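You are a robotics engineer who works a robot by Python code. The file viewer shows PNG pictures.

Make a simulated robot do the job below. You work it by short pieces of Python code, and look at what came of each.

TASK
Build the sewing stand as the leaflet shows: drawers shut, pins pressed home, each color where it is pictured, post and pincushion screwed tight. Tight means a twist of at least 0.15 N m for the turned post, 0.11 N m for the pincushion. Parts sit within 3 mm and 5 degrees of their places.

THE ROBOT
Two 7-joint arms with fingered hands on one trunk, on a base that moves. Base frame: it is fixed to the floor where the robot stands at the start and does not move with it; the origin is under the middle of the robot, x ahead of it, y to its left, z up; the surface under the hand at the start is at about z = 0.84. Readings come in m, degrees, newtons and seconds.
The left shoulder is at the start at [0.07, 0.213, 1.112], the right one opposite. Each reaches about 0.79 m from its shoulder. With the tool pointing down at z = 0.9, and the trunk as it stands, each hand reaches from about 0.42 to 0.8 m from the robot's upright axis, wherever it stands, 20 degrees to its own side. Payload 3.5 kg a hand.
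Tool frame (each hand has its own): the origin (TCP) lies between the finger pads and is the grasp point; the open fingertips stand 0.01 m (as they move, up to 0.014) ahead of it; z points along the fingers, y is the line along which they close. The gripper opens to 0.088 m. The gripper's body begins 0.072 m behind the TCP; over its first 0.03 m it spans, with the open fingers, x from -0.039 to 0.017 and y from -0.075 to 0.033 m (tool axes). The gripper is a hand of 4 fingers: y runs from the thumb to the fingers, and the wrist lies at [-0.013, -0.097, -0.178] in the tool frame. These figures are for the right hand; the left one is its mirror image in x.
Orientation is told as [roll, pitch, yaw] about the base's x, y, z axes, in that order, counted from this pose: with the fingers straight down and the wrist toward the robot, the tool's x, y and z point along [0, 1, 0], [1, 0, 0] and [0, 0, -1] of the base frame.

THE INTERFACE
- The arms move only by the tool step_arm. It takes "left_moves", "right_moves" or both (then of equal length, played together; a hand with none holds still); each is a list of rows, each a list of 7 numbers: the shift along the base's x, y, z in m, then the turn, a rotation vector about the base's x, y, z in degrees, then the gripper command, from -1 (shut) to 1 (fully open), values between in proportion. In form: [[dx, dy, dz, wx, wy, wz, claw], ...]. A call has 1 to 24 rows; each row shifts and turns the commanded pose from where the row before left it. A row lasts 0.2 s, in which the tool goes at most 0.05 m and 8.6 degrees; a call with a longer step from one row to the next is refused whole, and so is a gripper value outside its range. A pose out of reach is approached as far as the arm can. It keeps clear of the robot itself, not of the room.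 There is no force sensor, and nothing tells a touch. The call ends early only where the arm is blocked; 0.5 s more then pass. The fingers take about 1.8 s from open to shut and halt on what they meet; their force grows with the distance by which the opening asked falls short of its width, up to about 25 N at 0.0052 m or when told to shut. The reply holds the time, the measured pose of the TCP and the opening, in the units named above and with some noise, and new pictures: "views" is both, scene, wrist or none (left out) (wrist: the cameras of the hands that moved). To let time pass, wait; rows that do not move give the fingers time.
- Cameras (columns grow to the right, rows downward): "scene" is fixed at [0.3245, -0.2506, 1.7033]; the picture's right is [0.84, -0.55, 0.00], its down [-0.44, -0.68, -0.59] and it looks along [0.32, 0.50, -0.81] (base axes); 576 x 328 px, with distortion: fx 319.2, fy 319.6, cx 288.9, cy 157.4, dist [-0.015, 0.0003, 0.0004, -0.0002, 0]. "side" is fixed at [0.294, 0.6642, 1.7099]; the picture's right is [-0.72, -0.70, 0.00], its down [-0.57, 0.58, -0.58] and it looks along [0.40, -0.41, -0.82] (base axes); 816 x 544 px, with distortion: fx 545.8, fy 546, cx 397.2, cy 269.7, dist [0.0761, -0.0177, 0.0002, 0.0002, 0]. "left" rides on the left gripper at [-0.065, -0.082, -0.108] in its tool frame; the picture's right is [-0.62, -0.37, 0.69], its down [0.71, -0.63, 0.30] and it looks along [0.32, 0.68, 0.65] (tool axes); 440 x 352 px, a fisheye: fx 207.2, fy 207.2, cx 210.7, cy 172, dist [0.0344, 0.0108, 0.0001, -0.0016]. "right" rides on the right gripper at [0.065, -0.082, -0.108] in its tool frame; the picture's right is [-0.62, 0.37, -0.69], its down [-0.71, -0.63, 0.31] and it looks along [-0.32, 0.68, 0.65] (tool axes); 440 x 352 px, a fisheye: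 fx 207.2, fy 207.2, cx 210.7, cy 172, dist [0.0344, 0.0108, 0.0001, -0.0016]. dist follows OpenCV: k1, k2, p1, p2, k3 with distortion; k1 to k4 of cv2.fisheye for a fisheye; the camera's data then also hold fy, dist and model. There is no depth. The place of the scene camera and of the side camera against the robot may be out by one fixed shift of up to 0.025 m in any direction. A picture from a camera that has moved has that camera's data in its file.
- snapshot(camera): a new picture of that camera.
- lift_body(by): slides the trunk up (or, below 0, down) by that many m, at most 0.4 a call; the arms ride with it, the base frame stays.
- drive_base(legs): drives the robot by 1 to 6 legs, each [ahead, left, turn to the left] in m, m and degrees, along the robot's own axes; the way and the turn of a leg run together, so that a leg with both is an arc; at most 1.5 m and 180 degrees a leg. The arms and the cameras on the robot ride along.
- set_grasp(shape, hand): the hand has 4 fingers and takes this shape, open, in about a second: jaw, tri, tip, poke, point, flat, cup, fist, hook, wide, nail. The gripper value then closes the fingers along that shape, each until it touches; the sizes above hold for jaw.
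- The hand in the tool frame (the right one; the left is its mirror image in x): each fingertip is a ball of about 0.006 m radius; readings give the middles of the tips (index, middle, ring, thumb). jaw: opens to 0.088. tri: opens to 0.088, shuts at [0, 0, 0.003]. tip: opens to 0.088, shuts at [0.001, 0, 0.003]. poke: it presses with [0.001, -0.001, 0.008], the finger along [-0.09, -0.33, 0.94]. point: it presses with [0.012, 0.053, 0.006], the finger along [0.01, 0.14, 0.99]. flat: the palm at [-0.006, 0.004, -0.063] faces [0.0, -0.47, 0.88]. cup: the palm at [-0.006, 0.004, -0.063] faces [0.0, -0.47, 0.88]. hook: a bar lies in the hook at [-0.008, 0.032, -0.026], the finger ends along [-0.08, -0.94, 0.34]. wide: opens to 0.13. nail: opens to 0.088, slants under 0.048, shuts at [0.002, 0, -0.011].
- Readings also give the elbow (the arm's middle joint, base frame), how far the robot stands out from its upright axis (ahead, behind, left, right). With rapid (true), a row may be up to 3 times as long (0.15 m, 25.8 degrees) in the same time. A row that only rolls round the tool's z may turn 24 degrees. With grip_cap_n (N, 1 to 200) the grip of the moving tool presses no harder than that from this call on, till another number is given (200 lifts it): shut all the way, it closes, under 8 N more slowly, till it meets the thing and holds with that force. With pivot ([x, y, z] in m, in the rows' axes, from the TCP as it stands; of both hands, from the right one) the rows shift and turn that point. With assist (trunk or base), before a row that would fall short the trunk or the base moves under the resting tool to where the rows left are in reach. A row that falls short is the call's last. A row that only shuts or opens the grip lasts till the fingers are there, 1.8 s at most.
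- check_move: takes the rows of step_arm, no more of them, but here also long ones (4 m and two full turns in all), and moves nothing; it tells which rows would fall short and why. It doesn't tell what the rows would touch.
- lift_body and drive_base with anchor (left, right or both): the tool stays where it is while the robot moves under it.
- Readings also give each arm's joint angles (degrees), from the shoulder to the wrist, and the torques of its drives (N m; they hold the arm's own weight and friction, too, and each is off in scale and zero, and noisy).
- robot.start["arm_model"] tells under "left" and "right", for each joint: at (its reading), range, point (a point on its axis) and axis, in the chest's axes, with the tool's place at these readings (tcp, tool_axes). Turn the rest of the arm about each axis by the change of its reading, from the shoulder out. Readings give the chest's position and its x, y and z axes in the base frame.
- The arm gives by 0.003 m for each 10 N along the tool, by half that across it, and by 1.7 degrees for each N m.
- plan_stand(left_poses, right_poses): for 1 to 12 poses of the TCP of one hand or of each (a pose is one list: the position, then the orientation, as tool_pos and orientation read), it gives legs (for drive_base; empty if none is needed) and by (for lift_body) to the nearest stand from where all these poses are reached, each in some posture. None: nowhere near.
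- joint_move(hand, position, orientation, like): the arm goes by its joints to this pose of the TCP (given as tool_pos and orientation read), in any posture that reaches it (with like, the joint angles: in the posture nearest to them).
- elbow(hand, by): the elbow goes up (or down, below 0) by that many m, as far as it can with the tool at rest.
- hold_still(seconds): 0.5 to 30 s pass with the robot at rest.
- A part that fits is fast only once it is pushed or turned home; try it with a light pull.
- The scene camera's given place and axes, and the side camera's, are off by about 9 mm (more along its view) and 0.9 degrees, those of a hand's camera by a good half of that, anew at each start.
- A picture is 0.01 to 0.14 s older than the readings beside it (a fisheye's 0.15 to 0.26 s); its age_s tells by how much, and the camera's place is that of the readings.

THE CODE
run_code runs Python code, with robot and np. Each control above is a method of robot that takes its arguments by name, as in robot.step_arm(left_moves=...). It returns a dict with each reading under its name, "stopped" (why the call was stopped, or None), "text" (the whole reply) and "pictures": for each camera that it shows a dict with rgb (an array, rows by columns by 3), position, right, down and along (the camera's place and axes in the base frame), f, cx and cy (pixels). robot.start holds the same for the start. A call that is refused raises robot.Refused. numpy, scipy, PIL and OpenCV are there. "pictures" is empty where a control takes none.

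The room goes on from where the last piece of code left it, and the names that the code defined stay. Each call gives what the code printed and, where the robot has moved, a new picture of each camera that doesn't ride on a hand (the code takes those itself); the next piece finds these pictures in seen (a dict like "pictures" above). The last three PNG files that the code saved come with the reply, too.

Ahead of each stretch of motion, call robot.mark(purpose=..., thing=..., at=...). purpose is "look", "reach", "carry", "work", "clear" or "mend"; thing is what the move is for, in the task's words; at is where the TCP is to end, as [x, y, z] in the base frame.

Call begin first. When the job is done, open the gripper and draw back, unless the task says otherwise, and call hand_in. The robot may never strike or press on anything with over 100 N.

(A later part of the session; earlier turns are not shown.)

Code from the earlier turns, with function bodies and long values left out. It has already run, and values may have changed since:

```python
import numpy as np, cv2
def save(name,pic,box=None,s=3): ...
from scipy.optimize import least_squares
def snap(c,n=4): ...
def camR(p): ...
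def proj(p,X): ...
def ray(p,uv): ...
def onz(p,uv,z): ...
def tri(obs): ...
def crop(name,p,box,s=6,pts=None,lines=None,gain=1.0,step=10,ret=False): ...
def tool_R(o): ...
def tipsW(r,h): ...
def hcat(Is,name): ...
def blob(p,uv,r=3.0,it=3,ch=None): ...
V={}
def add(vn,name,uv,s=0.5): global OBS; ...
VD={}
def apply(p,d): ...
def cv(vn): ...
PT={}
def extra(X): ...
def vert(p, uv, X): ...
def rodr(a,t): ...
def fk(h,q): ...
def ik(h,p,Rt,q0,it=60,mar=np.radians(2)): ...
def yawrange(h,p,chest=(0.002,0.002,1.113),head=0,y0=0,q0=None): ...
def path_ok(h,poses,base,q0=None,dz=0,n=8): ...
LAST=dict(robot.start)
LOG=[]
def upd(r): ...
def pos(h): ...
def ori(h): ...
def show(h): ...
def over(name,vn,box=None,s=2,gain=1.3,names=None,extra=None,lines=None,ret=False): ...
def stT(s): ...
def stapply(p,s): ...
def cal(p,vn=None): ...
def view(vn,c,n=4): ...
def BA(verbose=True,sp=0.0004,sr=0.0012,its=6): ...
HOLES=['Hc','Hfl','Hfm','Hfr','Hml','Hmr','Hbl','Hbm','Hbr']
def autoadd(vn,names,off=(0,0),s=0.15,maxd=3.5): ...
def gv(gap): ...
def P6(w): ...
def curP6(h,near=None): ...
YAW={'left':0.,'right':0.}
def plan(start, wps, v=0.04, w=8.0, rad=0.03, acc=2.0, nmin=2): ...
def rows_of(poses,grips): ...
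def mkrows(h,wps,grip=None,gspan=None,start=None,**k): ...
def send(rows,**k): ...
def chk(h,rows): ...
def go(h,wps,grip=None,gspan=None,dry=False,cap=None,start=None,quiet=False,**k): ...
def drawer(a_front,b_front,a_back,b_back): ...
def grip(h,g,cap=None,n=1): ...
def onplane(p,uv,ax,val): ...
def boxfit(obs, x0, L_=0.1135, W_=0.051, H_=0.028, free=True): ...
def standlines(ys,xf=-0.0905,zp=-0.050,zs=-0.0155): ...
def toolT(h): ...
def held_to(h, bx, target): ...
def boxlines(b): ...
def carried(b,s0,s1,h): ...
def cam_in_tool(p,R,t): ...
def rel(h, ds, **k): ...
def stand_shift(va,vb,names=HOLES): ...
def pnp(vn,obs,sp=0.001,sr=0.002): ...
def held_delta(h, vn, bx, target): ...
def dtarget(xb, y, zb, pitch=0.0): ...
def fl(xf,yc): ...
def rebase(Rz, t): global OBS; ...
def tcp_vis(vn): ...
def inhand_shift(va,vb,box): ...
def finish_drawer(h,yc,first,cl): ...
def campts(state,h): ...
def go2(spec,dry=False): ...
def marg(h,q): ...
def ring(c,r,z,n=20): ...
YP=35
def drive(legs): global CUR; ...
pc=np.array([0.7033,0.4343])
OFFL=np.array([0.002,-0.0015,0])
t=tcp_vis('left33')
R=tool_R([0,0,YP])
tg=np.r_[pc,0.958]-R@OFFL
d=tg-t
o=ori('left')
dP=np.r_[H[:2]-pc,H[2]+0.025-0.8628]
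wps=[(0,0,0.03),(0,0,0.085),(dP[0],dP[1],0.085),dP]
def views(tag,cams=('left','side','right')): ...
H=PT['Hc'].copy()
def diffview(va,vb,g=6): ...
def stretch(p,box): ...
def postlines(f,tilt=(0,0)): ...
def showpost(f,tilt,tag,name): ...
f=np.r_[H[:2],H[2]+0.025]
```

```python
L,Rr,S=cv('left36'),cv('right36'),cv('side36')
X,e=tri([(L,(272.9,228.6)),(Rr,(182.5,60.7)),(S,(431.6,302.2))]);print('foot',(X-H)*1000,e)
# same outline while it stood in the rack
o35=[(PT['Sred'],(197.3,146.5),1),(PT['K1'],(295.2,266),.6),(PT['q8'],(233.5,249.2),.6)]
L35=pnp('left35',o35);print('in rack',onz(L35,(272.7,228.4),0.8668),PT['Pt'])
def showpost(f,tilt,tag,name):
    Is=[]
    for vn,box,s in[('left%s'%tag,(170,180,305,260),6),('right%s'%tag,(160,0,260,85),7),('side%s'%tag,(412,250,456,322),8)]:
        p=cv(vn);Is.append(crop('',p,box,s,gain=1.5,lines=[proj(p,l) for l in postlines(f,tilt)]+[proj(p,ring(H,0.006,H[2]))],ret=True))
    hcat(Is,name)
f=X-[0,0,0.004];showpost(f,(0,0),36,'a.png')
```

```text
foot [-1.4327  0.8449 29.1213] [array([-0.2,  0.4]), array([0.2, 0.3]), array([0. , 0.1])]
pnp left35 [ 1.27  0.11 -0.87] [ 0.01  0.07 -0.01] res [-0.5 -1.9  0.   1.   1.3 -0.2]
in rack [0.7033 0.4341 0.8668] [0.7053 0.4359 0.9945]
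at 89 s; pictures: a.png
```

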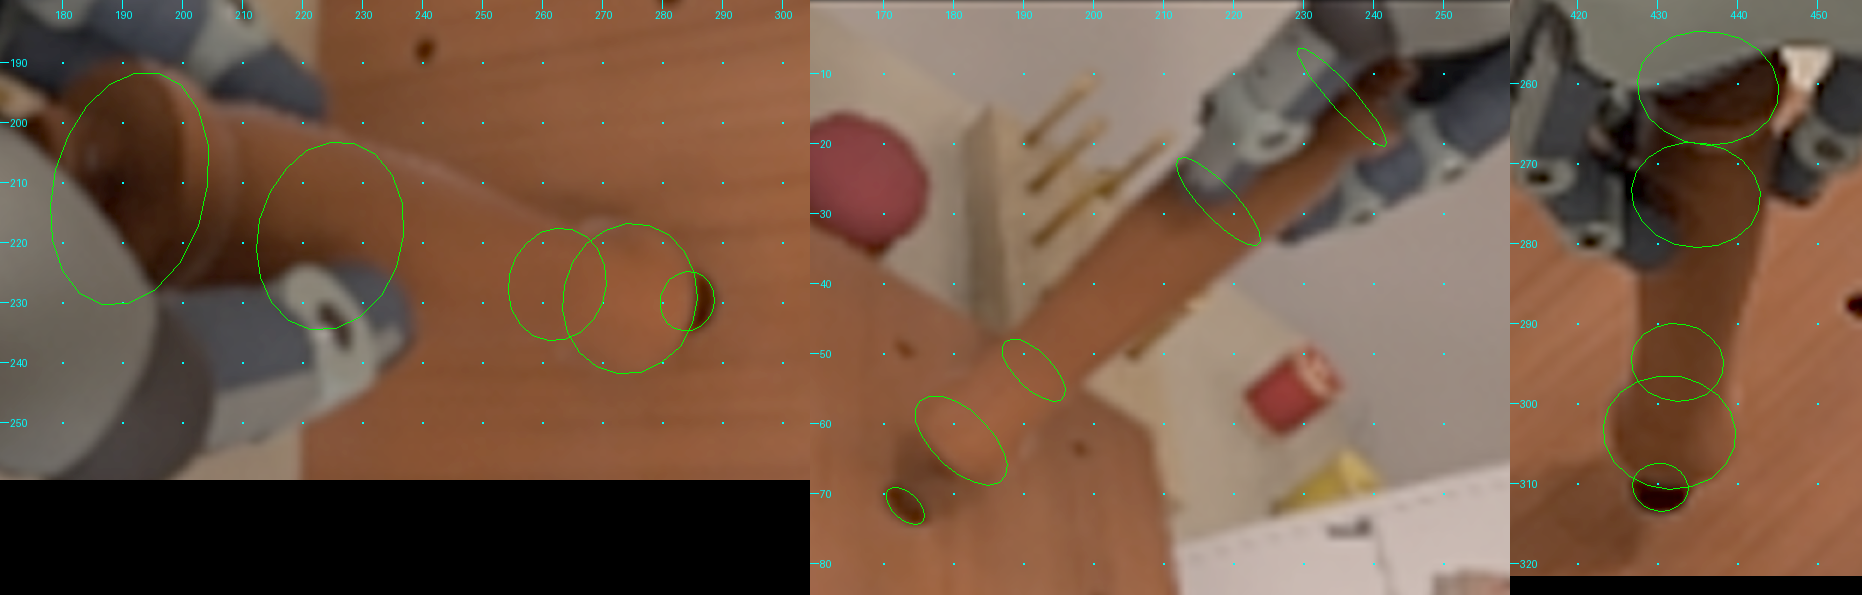

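```python
robot.mark(purpose='carry',thing='turned post',at=[0.587,0.2725,1.003])
rel('left',[(0.0014,-0.0008,-0.005),(0.0014,-0.0008,-0.014)],v=0.005,rad=0.002,acc=1.5)
views(37)
def loc(vn,skip=(),extra=(),s=.15):
    # locate a hand camera on the stand's holes
    VD.pop(vn,None);p=cv(vn);ob=[];H_,W_=p['rgb'].shape[:2];g=p['rgb'][:,:,0].astype(np.float32)
    for it in range(2):
        ob=[]
        for n in HOLES:
            if n in skip: continue
            uv=proj(p,PT[n])[0]
            if not(8<uv[0]<W_-8 and 8<uv[1]<H_-8): continue
            d=np.linalg.norm(PT[n]-p['position']);rad=(0.0065 if n=='Hc' else 0.0035)*p['f']/d+1.3
            b=blob(p,uv,rad,it=6,ch=0)
            smp=lambda q:cv2.getRectSubPix(g,(1,1),(float(q[0]),float(q[1])))[0,0]
            rg=[smp(b+(rad+1)*np.array([np.cos(a),np.sin(a)])) for a in np.arange(0,6.28,.5)]
            col=p['rgb'][int(round(b[1])),min(W_-1,int(round(b[0]+rad+2)))].astype(float)
            if np.linalg.norm(b-uv)<(4.5 if it==0 else 1.0) and smp(b)<0.87*np.median(rg) and np.std(rg)<0.12*np.median(rg) and col[0]>1.35*col[2]: ob.append((PT[n],b,s))
        ob+=list(extra)
        if not ob: print('no holes in',vn);return p
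        def f(d):
            q=apply(p0,d);return np.r_[np.concatenate([(proj(q,X)[0]-uv)/s_ for X,uv,s_ in ob]),d[:3]/0.001,d[3:]/0.0015]
        VD.pop(vn,None);p0=cv(vn)
        r=least_squares(f,np.zeros(6),x_scale=.001,loss='soft_l1',f_scale=2);VD[vn]=r.x;p=cv(vn)
    print('loc',vn,len(ob),'holes',(r.x[:3]*1000).round(1),np.degrees(r.x[3:]).round(2),'max res px',(np.abs(r.fun[:-6]).max()*s).round(2))
    return p
loc('left37',skip=['Hc']);loc('right37',skip=['Hc'])
f=np.r_[H[:2],H[2]+0.011];showpost(f,(0,0),37,'a.png')
hcat([crop('',stretch(cv('right3%d'%i),(160,50,200,85)),(160,50,200,85),16,ret=True) for i in(6,7)],'b.png')
```

```text
left t 90.1 pos [0.5888 0.2715 1.0074] ori [ 0.2  0.  35. ] gap 0.0186 q [148.8, -11.2, 49.3, 102.4, 60.8, -23.5, 43.5] stop None chest [0.1129, 0.2397, 1.112]
   err mm [ 1.5 -1.  -1.8] rows 5
loc left37 7 holes [ 0.  -0.  -3.2] [0.01 0.05 0.02] max res px 0.15
loc right37 8 holes [-1.2  0.6 -2. ] [-0.08 -0.06  0.01] max res px 0.34
at 90 s; pictures: scene, side, a.png, b.png
```

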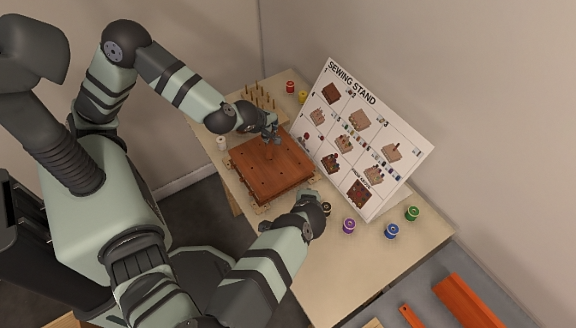

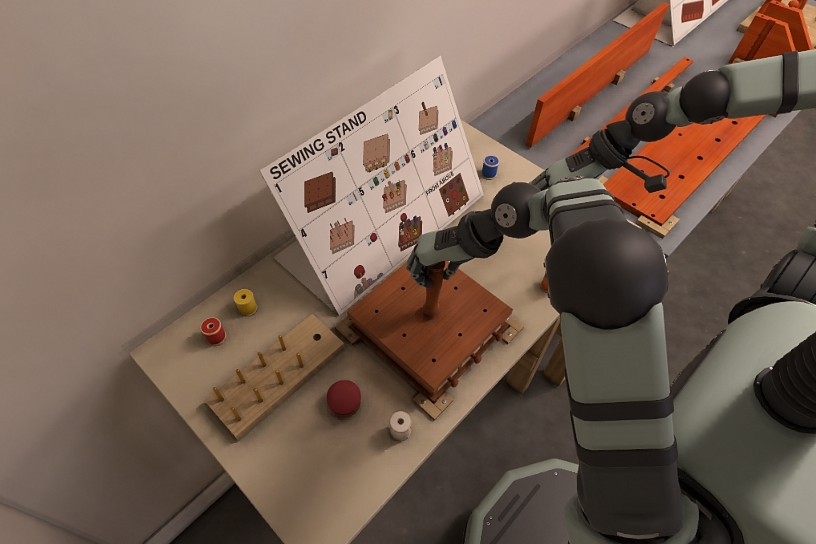

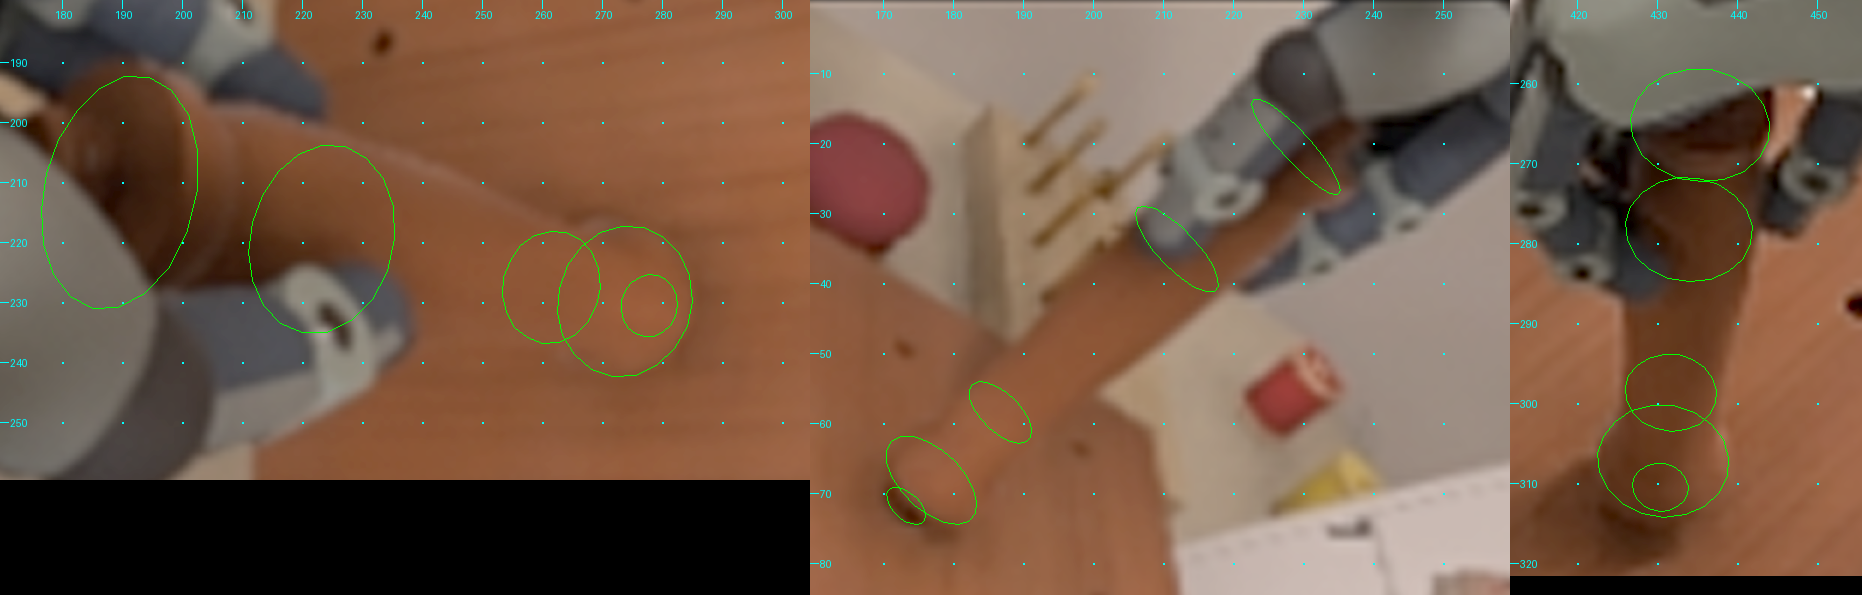

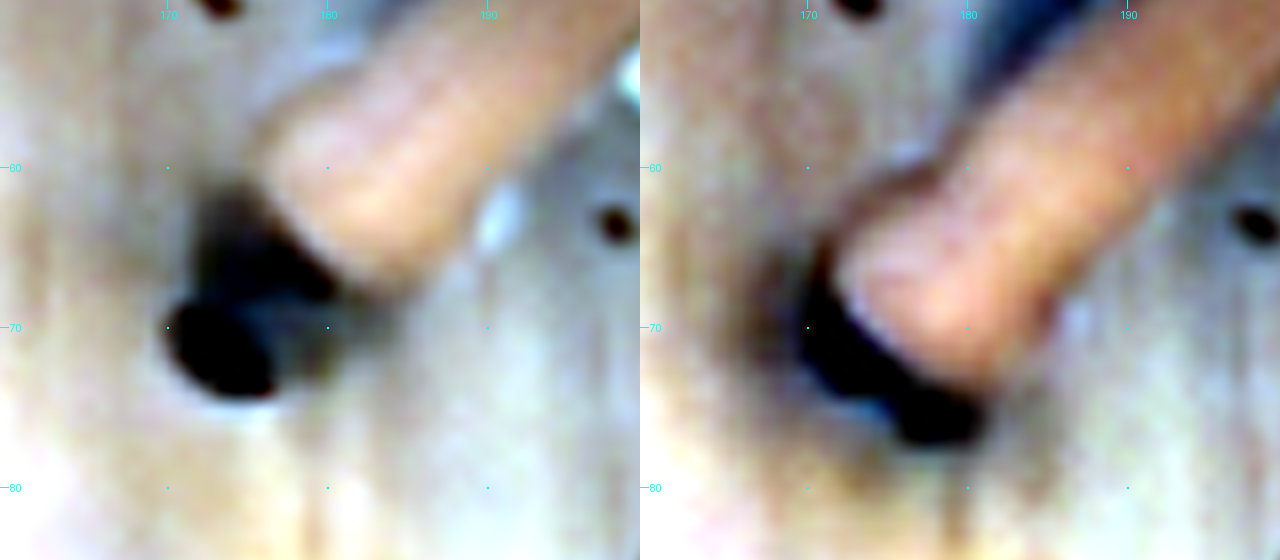

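```python
z37=tcp_vis('left37');print(z37)
rel('left',[(0,0,-0.007)],v=0.003,acc=1)
views(38)
loc('left38',skip=['Hc']);loc('right38',skip=['Hc']);print(tcp_vis('left38'),inhand_shift('left37','left38',(182,192,212,226)),LAST['left_fingertips'],[l['left_joint torques'] for l in LOG[-3:]])
f=np.r_[H[:2],H[2]+0.004];showpost(f,(0,0),38,'a.png')
hcat([crop('',stretch(cv('right3%d'%i),(160,50,200,85)),(160,50,200,85),16,ret=True) for i in(7,8)],'b.png')
```

```text
[0.5872 0.2717 1.0089]
left t 91.1 pos [0.588  0.2742 1.0045] ori [-0.2 -0.1 34.9] gap 0.0192 q [148.4, -11.1, 49.1, 102.8, 60.7, -22.8, 44.0] stop None chest [0.1121, 0.2412, 1.1113]
   err mm [-0.8  2.7  4.1] rows 4
loc left38 7 holes [ 1.4  1.7 -2.7] [-0.01  0.1   0.11] max res px 0.36
loc right38 8 holes [-0.5  0.7 -1.6] [-0.07  0.    0.05] max res px 0.22
[0.5876 0.2726 1.0059] (array([-0.44, -0.12]), 0.988) [[-0.0048, 0.0142, 0.0028], [0.0104, 0.0146, 0.0026], [0.0234, 0.009, 0.0004], [0.0002, -0.0169, 0.002]] [[9.21, 4.78, 1.49, -4.09, 0.54, 0.34, 0.01], [10.0, 5.83, 1.72, -3.39, 0.59, 0.49, 0.04], [6.5, 3.55, 1.84, -2.76, -0.23, 0.06, 0.01]]
at 91 s; pictures: scene, side, a.png, b.png
```

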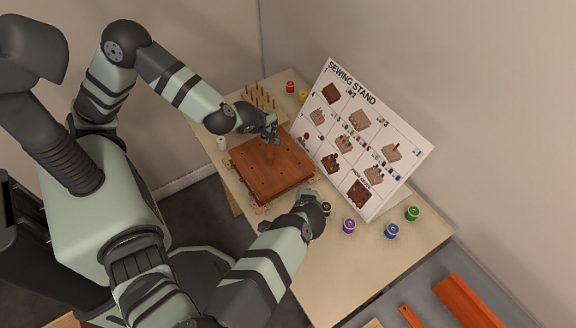

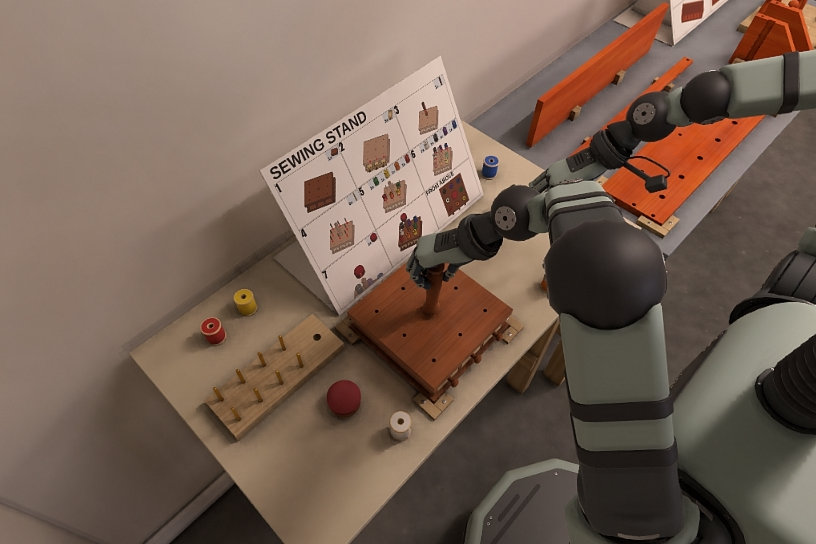

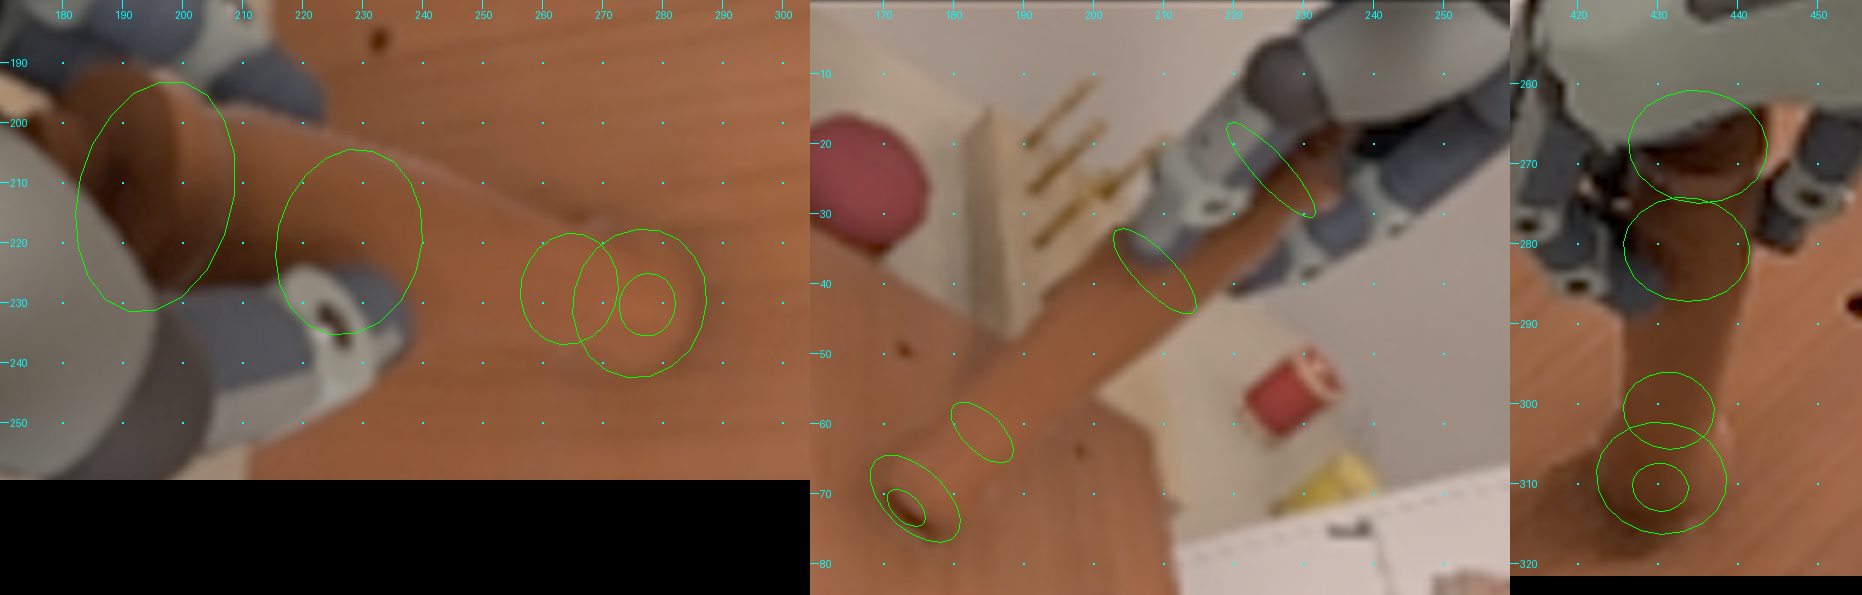

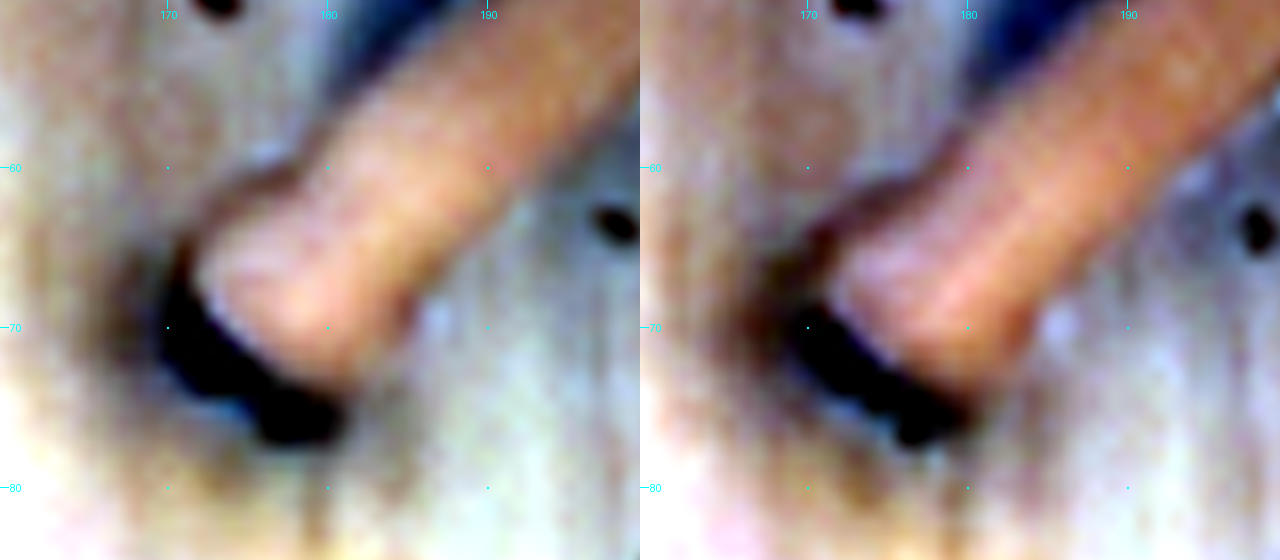

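```python
def turnrows(total,step=18,dz=0.0,g=-1.0,g1=None,acc=1.5):
    n=int(np.ceil(abs(total)/step+acc));tt=np.arange(n)+.5;v=np.minimum(1,np.minimum(tt,n-tt)/acc);v/=v.sum()
    gs=np.linspace(g,g if g1 is None else g1,n+1)[1:]
    return [[0.,0.,float(dz*a),0.,0.,float(total*a),float(b)] for a,b in zip(v,gs)]
AXL=np.array([0.003,-0.0007,0])
def pivot(h,ax): return [float(x) for x in tool_R(ori(h))@ax]
for tot in(-150,-180,-200,-220,-250):
    try: print(tot,robot.check_move(left_moves=turnrows(tot))['text'].split('\n')[0])
    except Exception as e: print(e)
for tot in(15,25,40):
    print(tot,robot.check_move(left_moves=turnrows(tot))['text'].split('\n')[0])
p=cv('right36');f=X-[0,0,0.004];box=(165,55,195,80)
hcat([crop('',stretch(p,box),box,24,lines=[proj(p,ring(f,0.0055,f[2]-l)) for l in ls],ret=True) for ls in([],[0.008,0.014])],'a.png')
```

```text
-150 every row is in reach
-180 every row is in reach
-200 every row is in reach
-220 every row is in reach
-250 every row is in reach
15 every row is in reach
25 every row is in reach
40 left hand would fall short: row 3, 4 (row 3: the arm would meet the robot's body; short by 0.0 m and 16.0 degrees; no clear posture reaches the last pose from here; it does with the base -0.1 m ahead and 0.0 to the left; it does with the tool turned by [-14.0, 4.0, 0.0] degrees about the base axes; with assist the robot looks for a place from which the rows are in reach)
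at 91 s; pictures: scene, side, a.png
```

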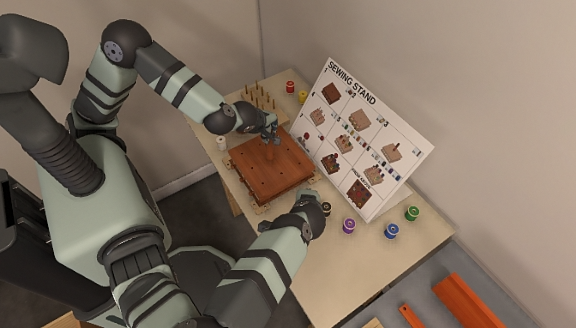

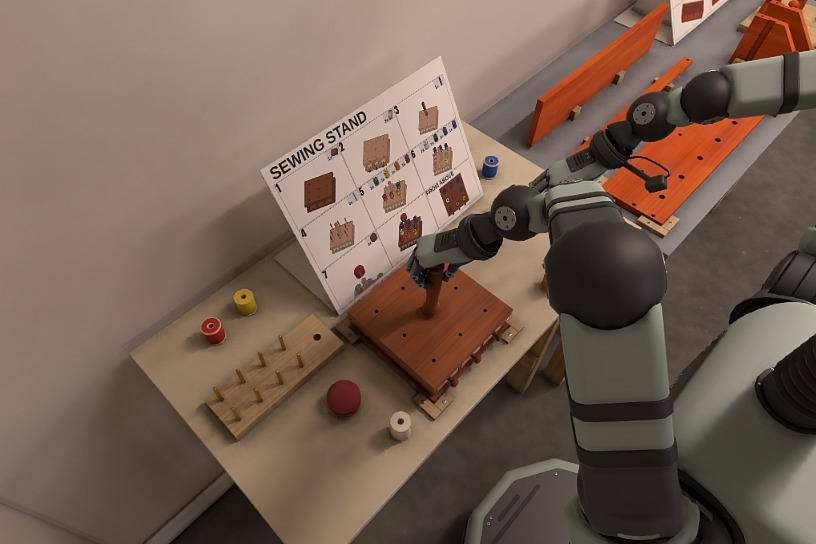

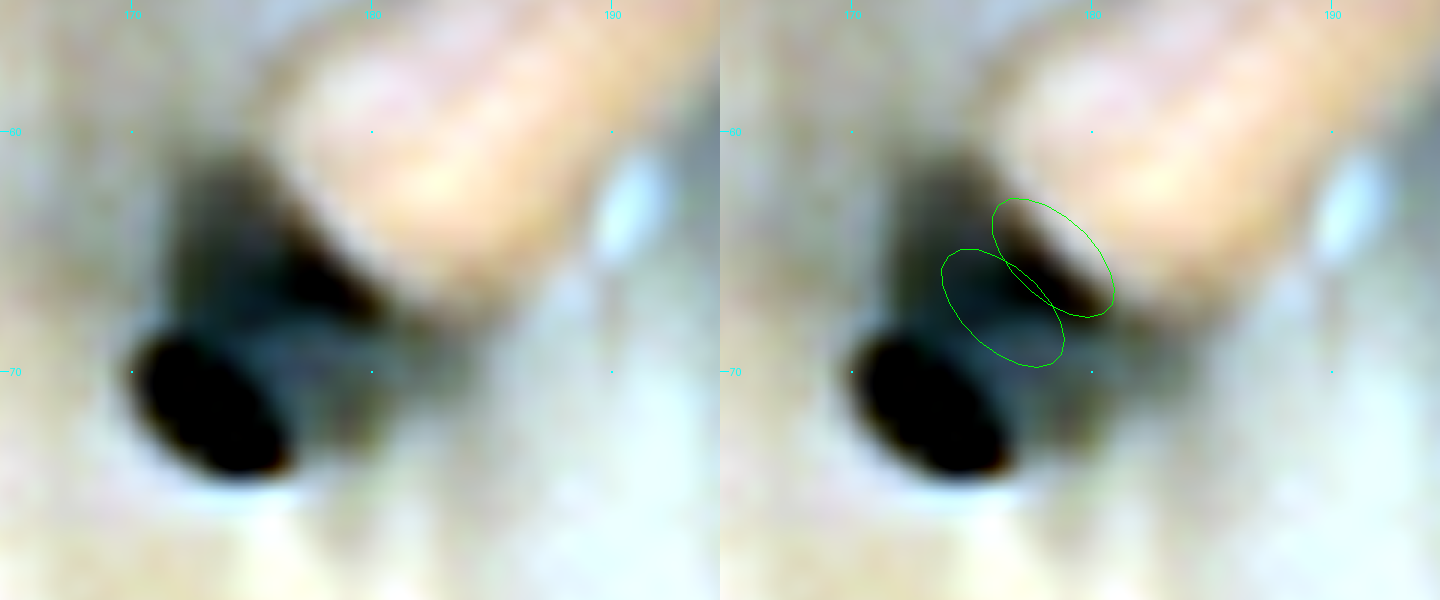

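```python
def turn(h,total,ax,dz=0.,g=-1.,g1=None,step=16,cap=None):
    kw={} if cap is None else dict(grip_cap_n=cap)
    r=send({h:turnrows(total,step,dz,g,g1)},pivot=pivot(h,ax),**kw);YAW[h]+=total;show(h);return r
robot.mark(purpose='work',thing='turned post',at=[0.585,0.275,1.0])
turn('left',-200,AXL)
views(39)
loc('left39',skip=['Hc']);loc('right39',skip=['Hc']);print(tcp_vis('left39'),inhand_shift('left38','left39',(182,192,212,226)),LAST['left_fingertips'],[l['left_joint torques'] for l in LOG[-1:]])
f=np.r_[H[:2],H[2]+0.007];showpost(f,(0,0),39,'a.png')
hcat([crop('',stretch(cv('right3%d'%i),(160,50,200,85)),(160,50,200,85),16,ret=True) for i in(8,9)],'b.png')
```

```text
left t 94.4 pos [0.5842 0.2784 1.0041] ori [   0.1    0.  -164.6] gap 0.0186 q [124.7, 0.3, 30.4, 63.8, -21.3, -95.1, -118.2] stop None chest [0.1131, 0.2401, 1.112]
loc left39 7 holes [-1.1 -1.3  2.3] [-0.6  -0.23 -0.71] max res px 0.39
loc right39 8 holes [-0.1  0.6 -2.3] [ 0.02 -0.01  0.01] max res px 0.25
[0.5824 0.2784 1.0043] (array([0.88, 0.84]), 0.913) [[-0.0042, 0.0149, 0.0028], [0.0091, 0.0145, 0.0033], [0.0234, 0.009, 0.0004], [-0.001, -0.0174, 0.0016]] [[12.94, 0.68, 3.09, -2.6, -0.19, -0.25, 0.06]]
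at 94 s; pictures: scene, side, a.png, b.png
```

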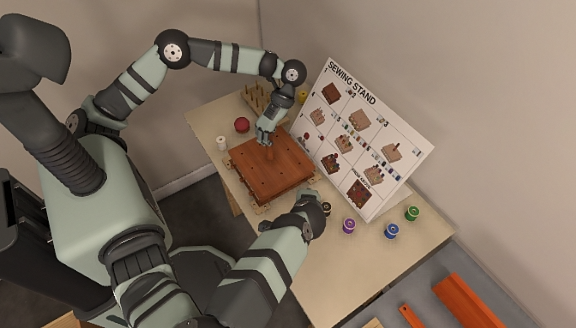

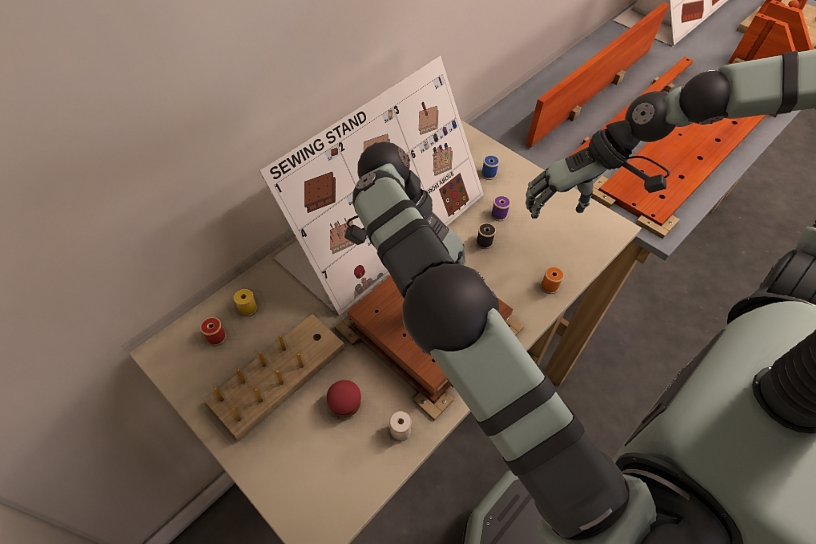

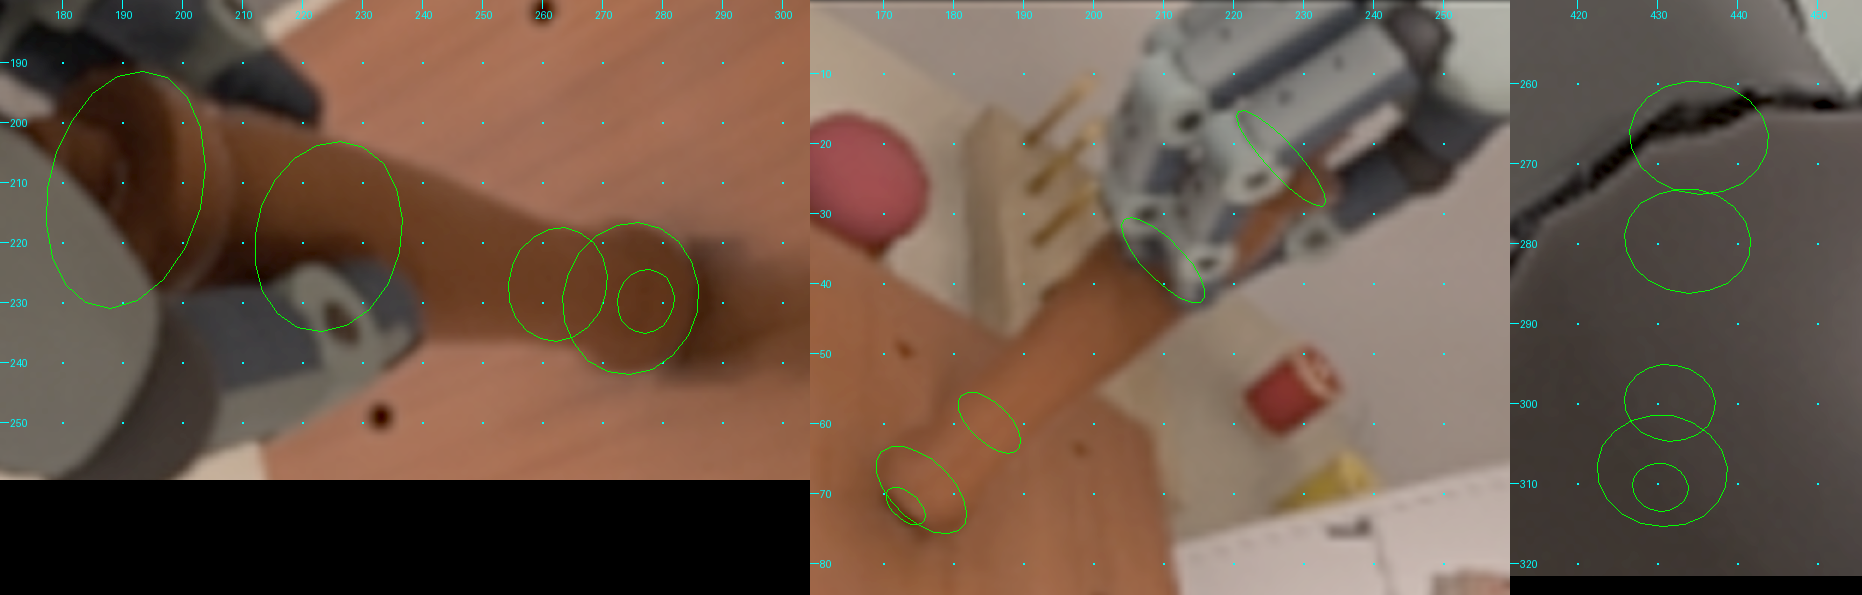

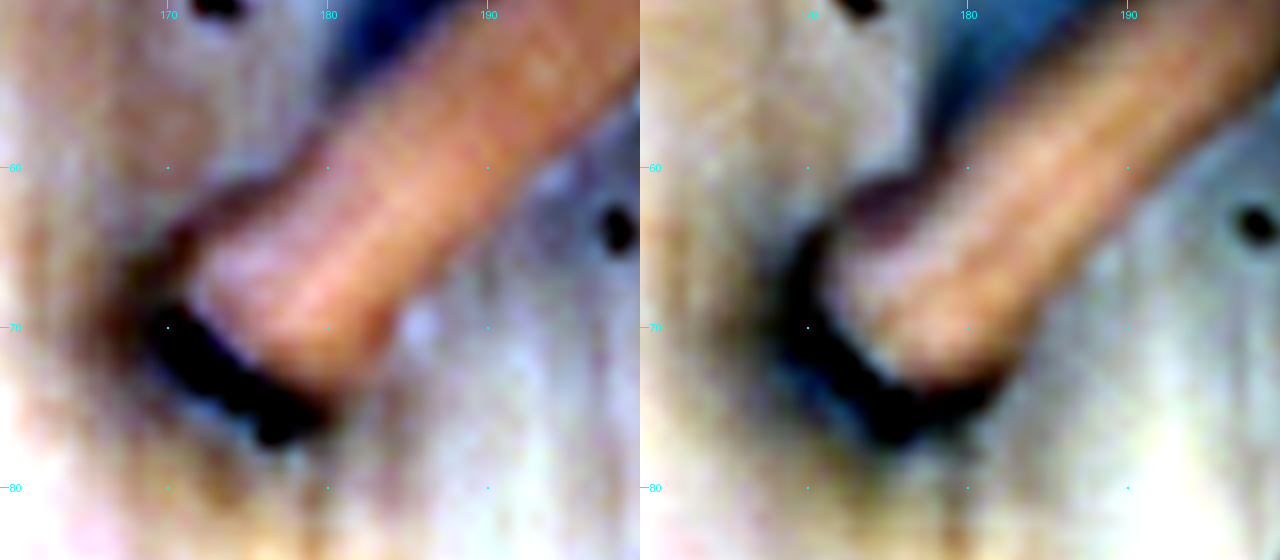

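```python
rel('left',[(0,0,0.0045)],v=0.003,acc=1)
views(40)
loc('left40',skip=['Hc']);loc('right40',skip=['Hc']);print(tcp_vis('left40'),inhand_shift('left39','left40',(182,192,212,226)),LAST['left_fingertips'],[l['left_joint torques'] for l in LOG[-2:]])
print('foot in right',inhand_shift('right39','right40',(170,50,195,75)),'ref',inhand_shift('right39','right40',(150,15,180,40)))
f=np.r_[H[:2],H[2]+0.007];showpost(f,(0,0),40,'a.png')
hcat([crop('',stretch(cv('right%d'%i),(160,50,200,85)),(160,50,200,85),16,ret=True) for i in(39,40)],'b.png')
```

```text
left t 95.1 pos [0.5845 0.2777 1.0049] ori [   0.     0.  -164.7] gap 0.0174 q [124.7, 0.3, 30.6, 63.7, -21.1, -95.5, -118.0] stop None chest [0.1132, 0.2402, 1.112]
   err mm [ 0.3 -0.7 -3.7] rows 3
loc left40 7 holes [-1.3 -0.8  0.9] [0.03 0.01 0.11] max res px 0.17
loc right40 8 holes [-0.2  0.3 -2. ] [ 0.03 -0.01 -0.  ] max res px 0.28
[0.5835 0.2785 1.0046] (array([1.04, 1.39]), 0.987) [[-0.0034, 0.0127, 0.0032], [0.0091, 0.0145, 0.0033], [0.0234, 0.009, 0.0004], [-0.001, -0.0174, 0.0016]] [[12.94, 0.68, 3.09, -2.6, -0.19, -0.25, 0.06], [14.41, 1.66, 3.87, -3.72, -0.3, -0.49, 0.06]]
foot in right (array([-0.04, -0.  ]), 0.991) ref (array([-0.02, -0.03]), 0.999)
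at 95 s; pictures: scene, side, a.png, b.png
```

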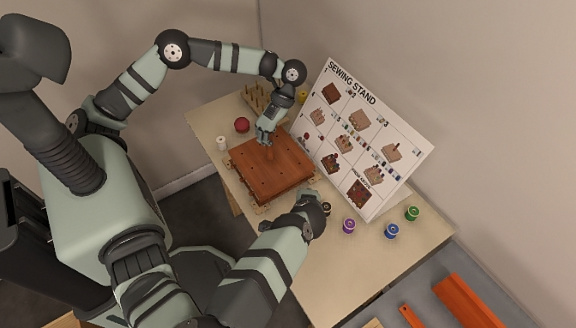

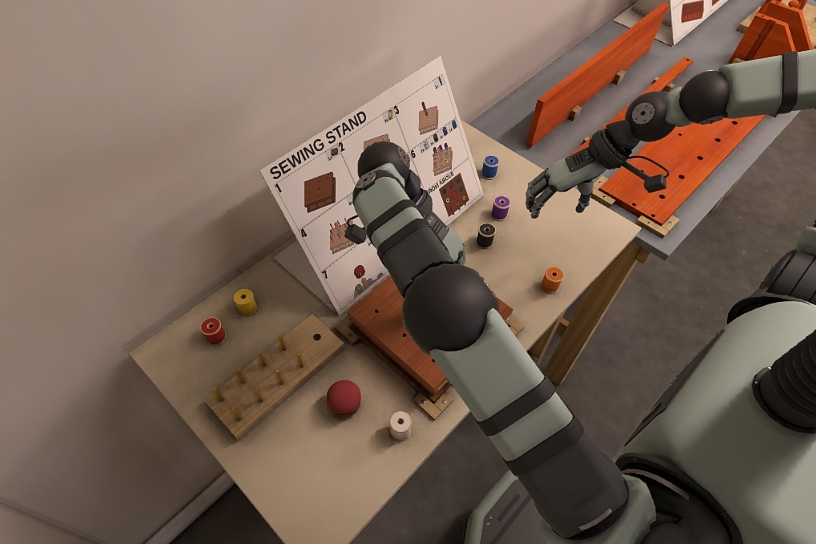

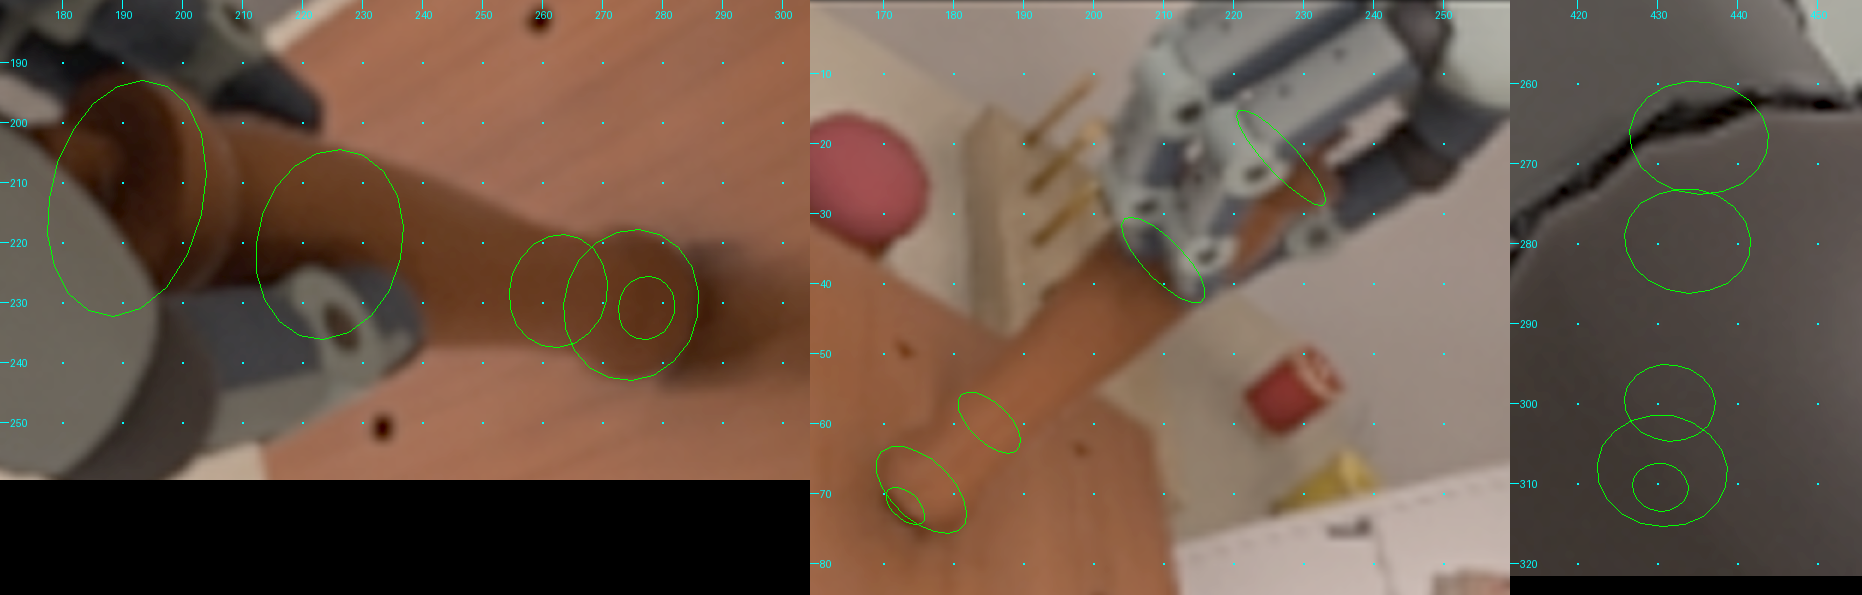

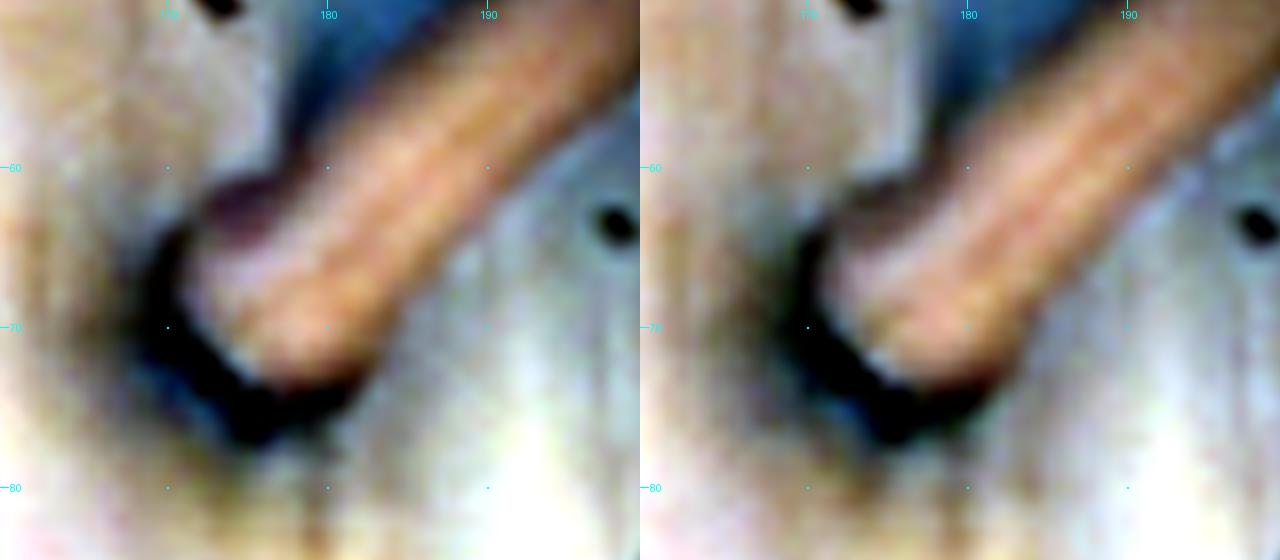

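```python
import time
def views(tag,cams=('left','side','right')):
    time.sleep(0.5)
    for c in cams: view(c+str(tag),c)
def stroke(h,ax,y0,y1,gopen,gnear,dz0=0.,dz=-0.001,cap=15,step=20):
    back=y0-YAW[h]
    rows=[[0.,0.,0.,0.,0.,0.,gv(gopen)]]+turnrows(back,step+2,dz0,gv(gopen))
    rows[-1][6]=gv(gnear)
    rows+=[[0.,0.,0.,0.,0.,0.,-1.]]
    send({h:rows},pivot=pivot(h,ax),grip_cap_n=cap);YAW[h]=y0;show(h)
    if LAST['stopped']: return
    turn(h,y1-y0,ax,dz,step=step)
print(YAW)
print(robot.check_move(left_moves=turnrows(45-YAW['left'])+[[0,0,0,0,0,-80,-1]]*3)['text'])
def flange(tag):
    loc('left%s'%tag,skip=['Hc']);loc('right%s'%tag,skip=['Hc']);print('tcp',tcp_vis('left%s'%tag),'foot vs 40',inhand_shift('right40','right%s'%tag,(170,50,195,75)),'ref',inhand_shift('right40','right%s'%tag,(150,15,180,40)))
robot.mark(purpose='work',thing='turned post',at=[0.585,0.275,1.0])
stroke('left',AXL,45,-190,0.038,0.030,dz0=-0.0018,dz=-0.0012)
views(41);flange(41)
f=np.r_[H[:2],H[2]+0.007];showpost(f,(0,0),41,'a.png')
hcat([crop('',stretch(cv('right%d'%i),(160,50,200,85)),(160,50,200,85),16,ret=True) for i in(40,41)],'b.png')
```

```text
{'left': np.float64(-164.6), 'right': np.float64(50.0)}
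every row is in reach
left fingertips at the last pose, as now bent (base frame): [[0.573, 0.286, 1.002], [0.569, 0.274, 1.002], [0.57, 0.259, 1.005], [0.601, 0.275, 1.003]]
left t 101.0 pos [0.5884 0.2737 1.0033] ori [ 0.1  0.1 44.4] gap 0.0198 q [147.2, -14.5, 48.4, 98.1, 64.6, -28.9, 48.8] stop None chest [0.1134, 0.2392, 1.1123]
left t 104.3 pos [0.5869 0.2801 1.0017] ori [ -0.1  -0.2 169.3] gap 0.0184 q [123.5, -7.9, 25.2, 57.0, -27.4, -106.2, -135.6] stop None chest [0.1144, 0.2386, 1.1121]
loc left41 7 holes [-1.7 -0.8  0.9] [-0.93 -0.12 -1.01] max res px 0.32
loc right41 8 holes [ 0.2  0.5 -4. ] [-0.02 -0.03  0.02] max res px 0.75
tcp [0.5841 0.281  1.003 ] foot vs 40 (array([-0.89,  0.35]), 0.917) ref (array([ 0.08, -0.05]), 0.997)
at 104 s; pictures: scene, side, a.png, b.png
```

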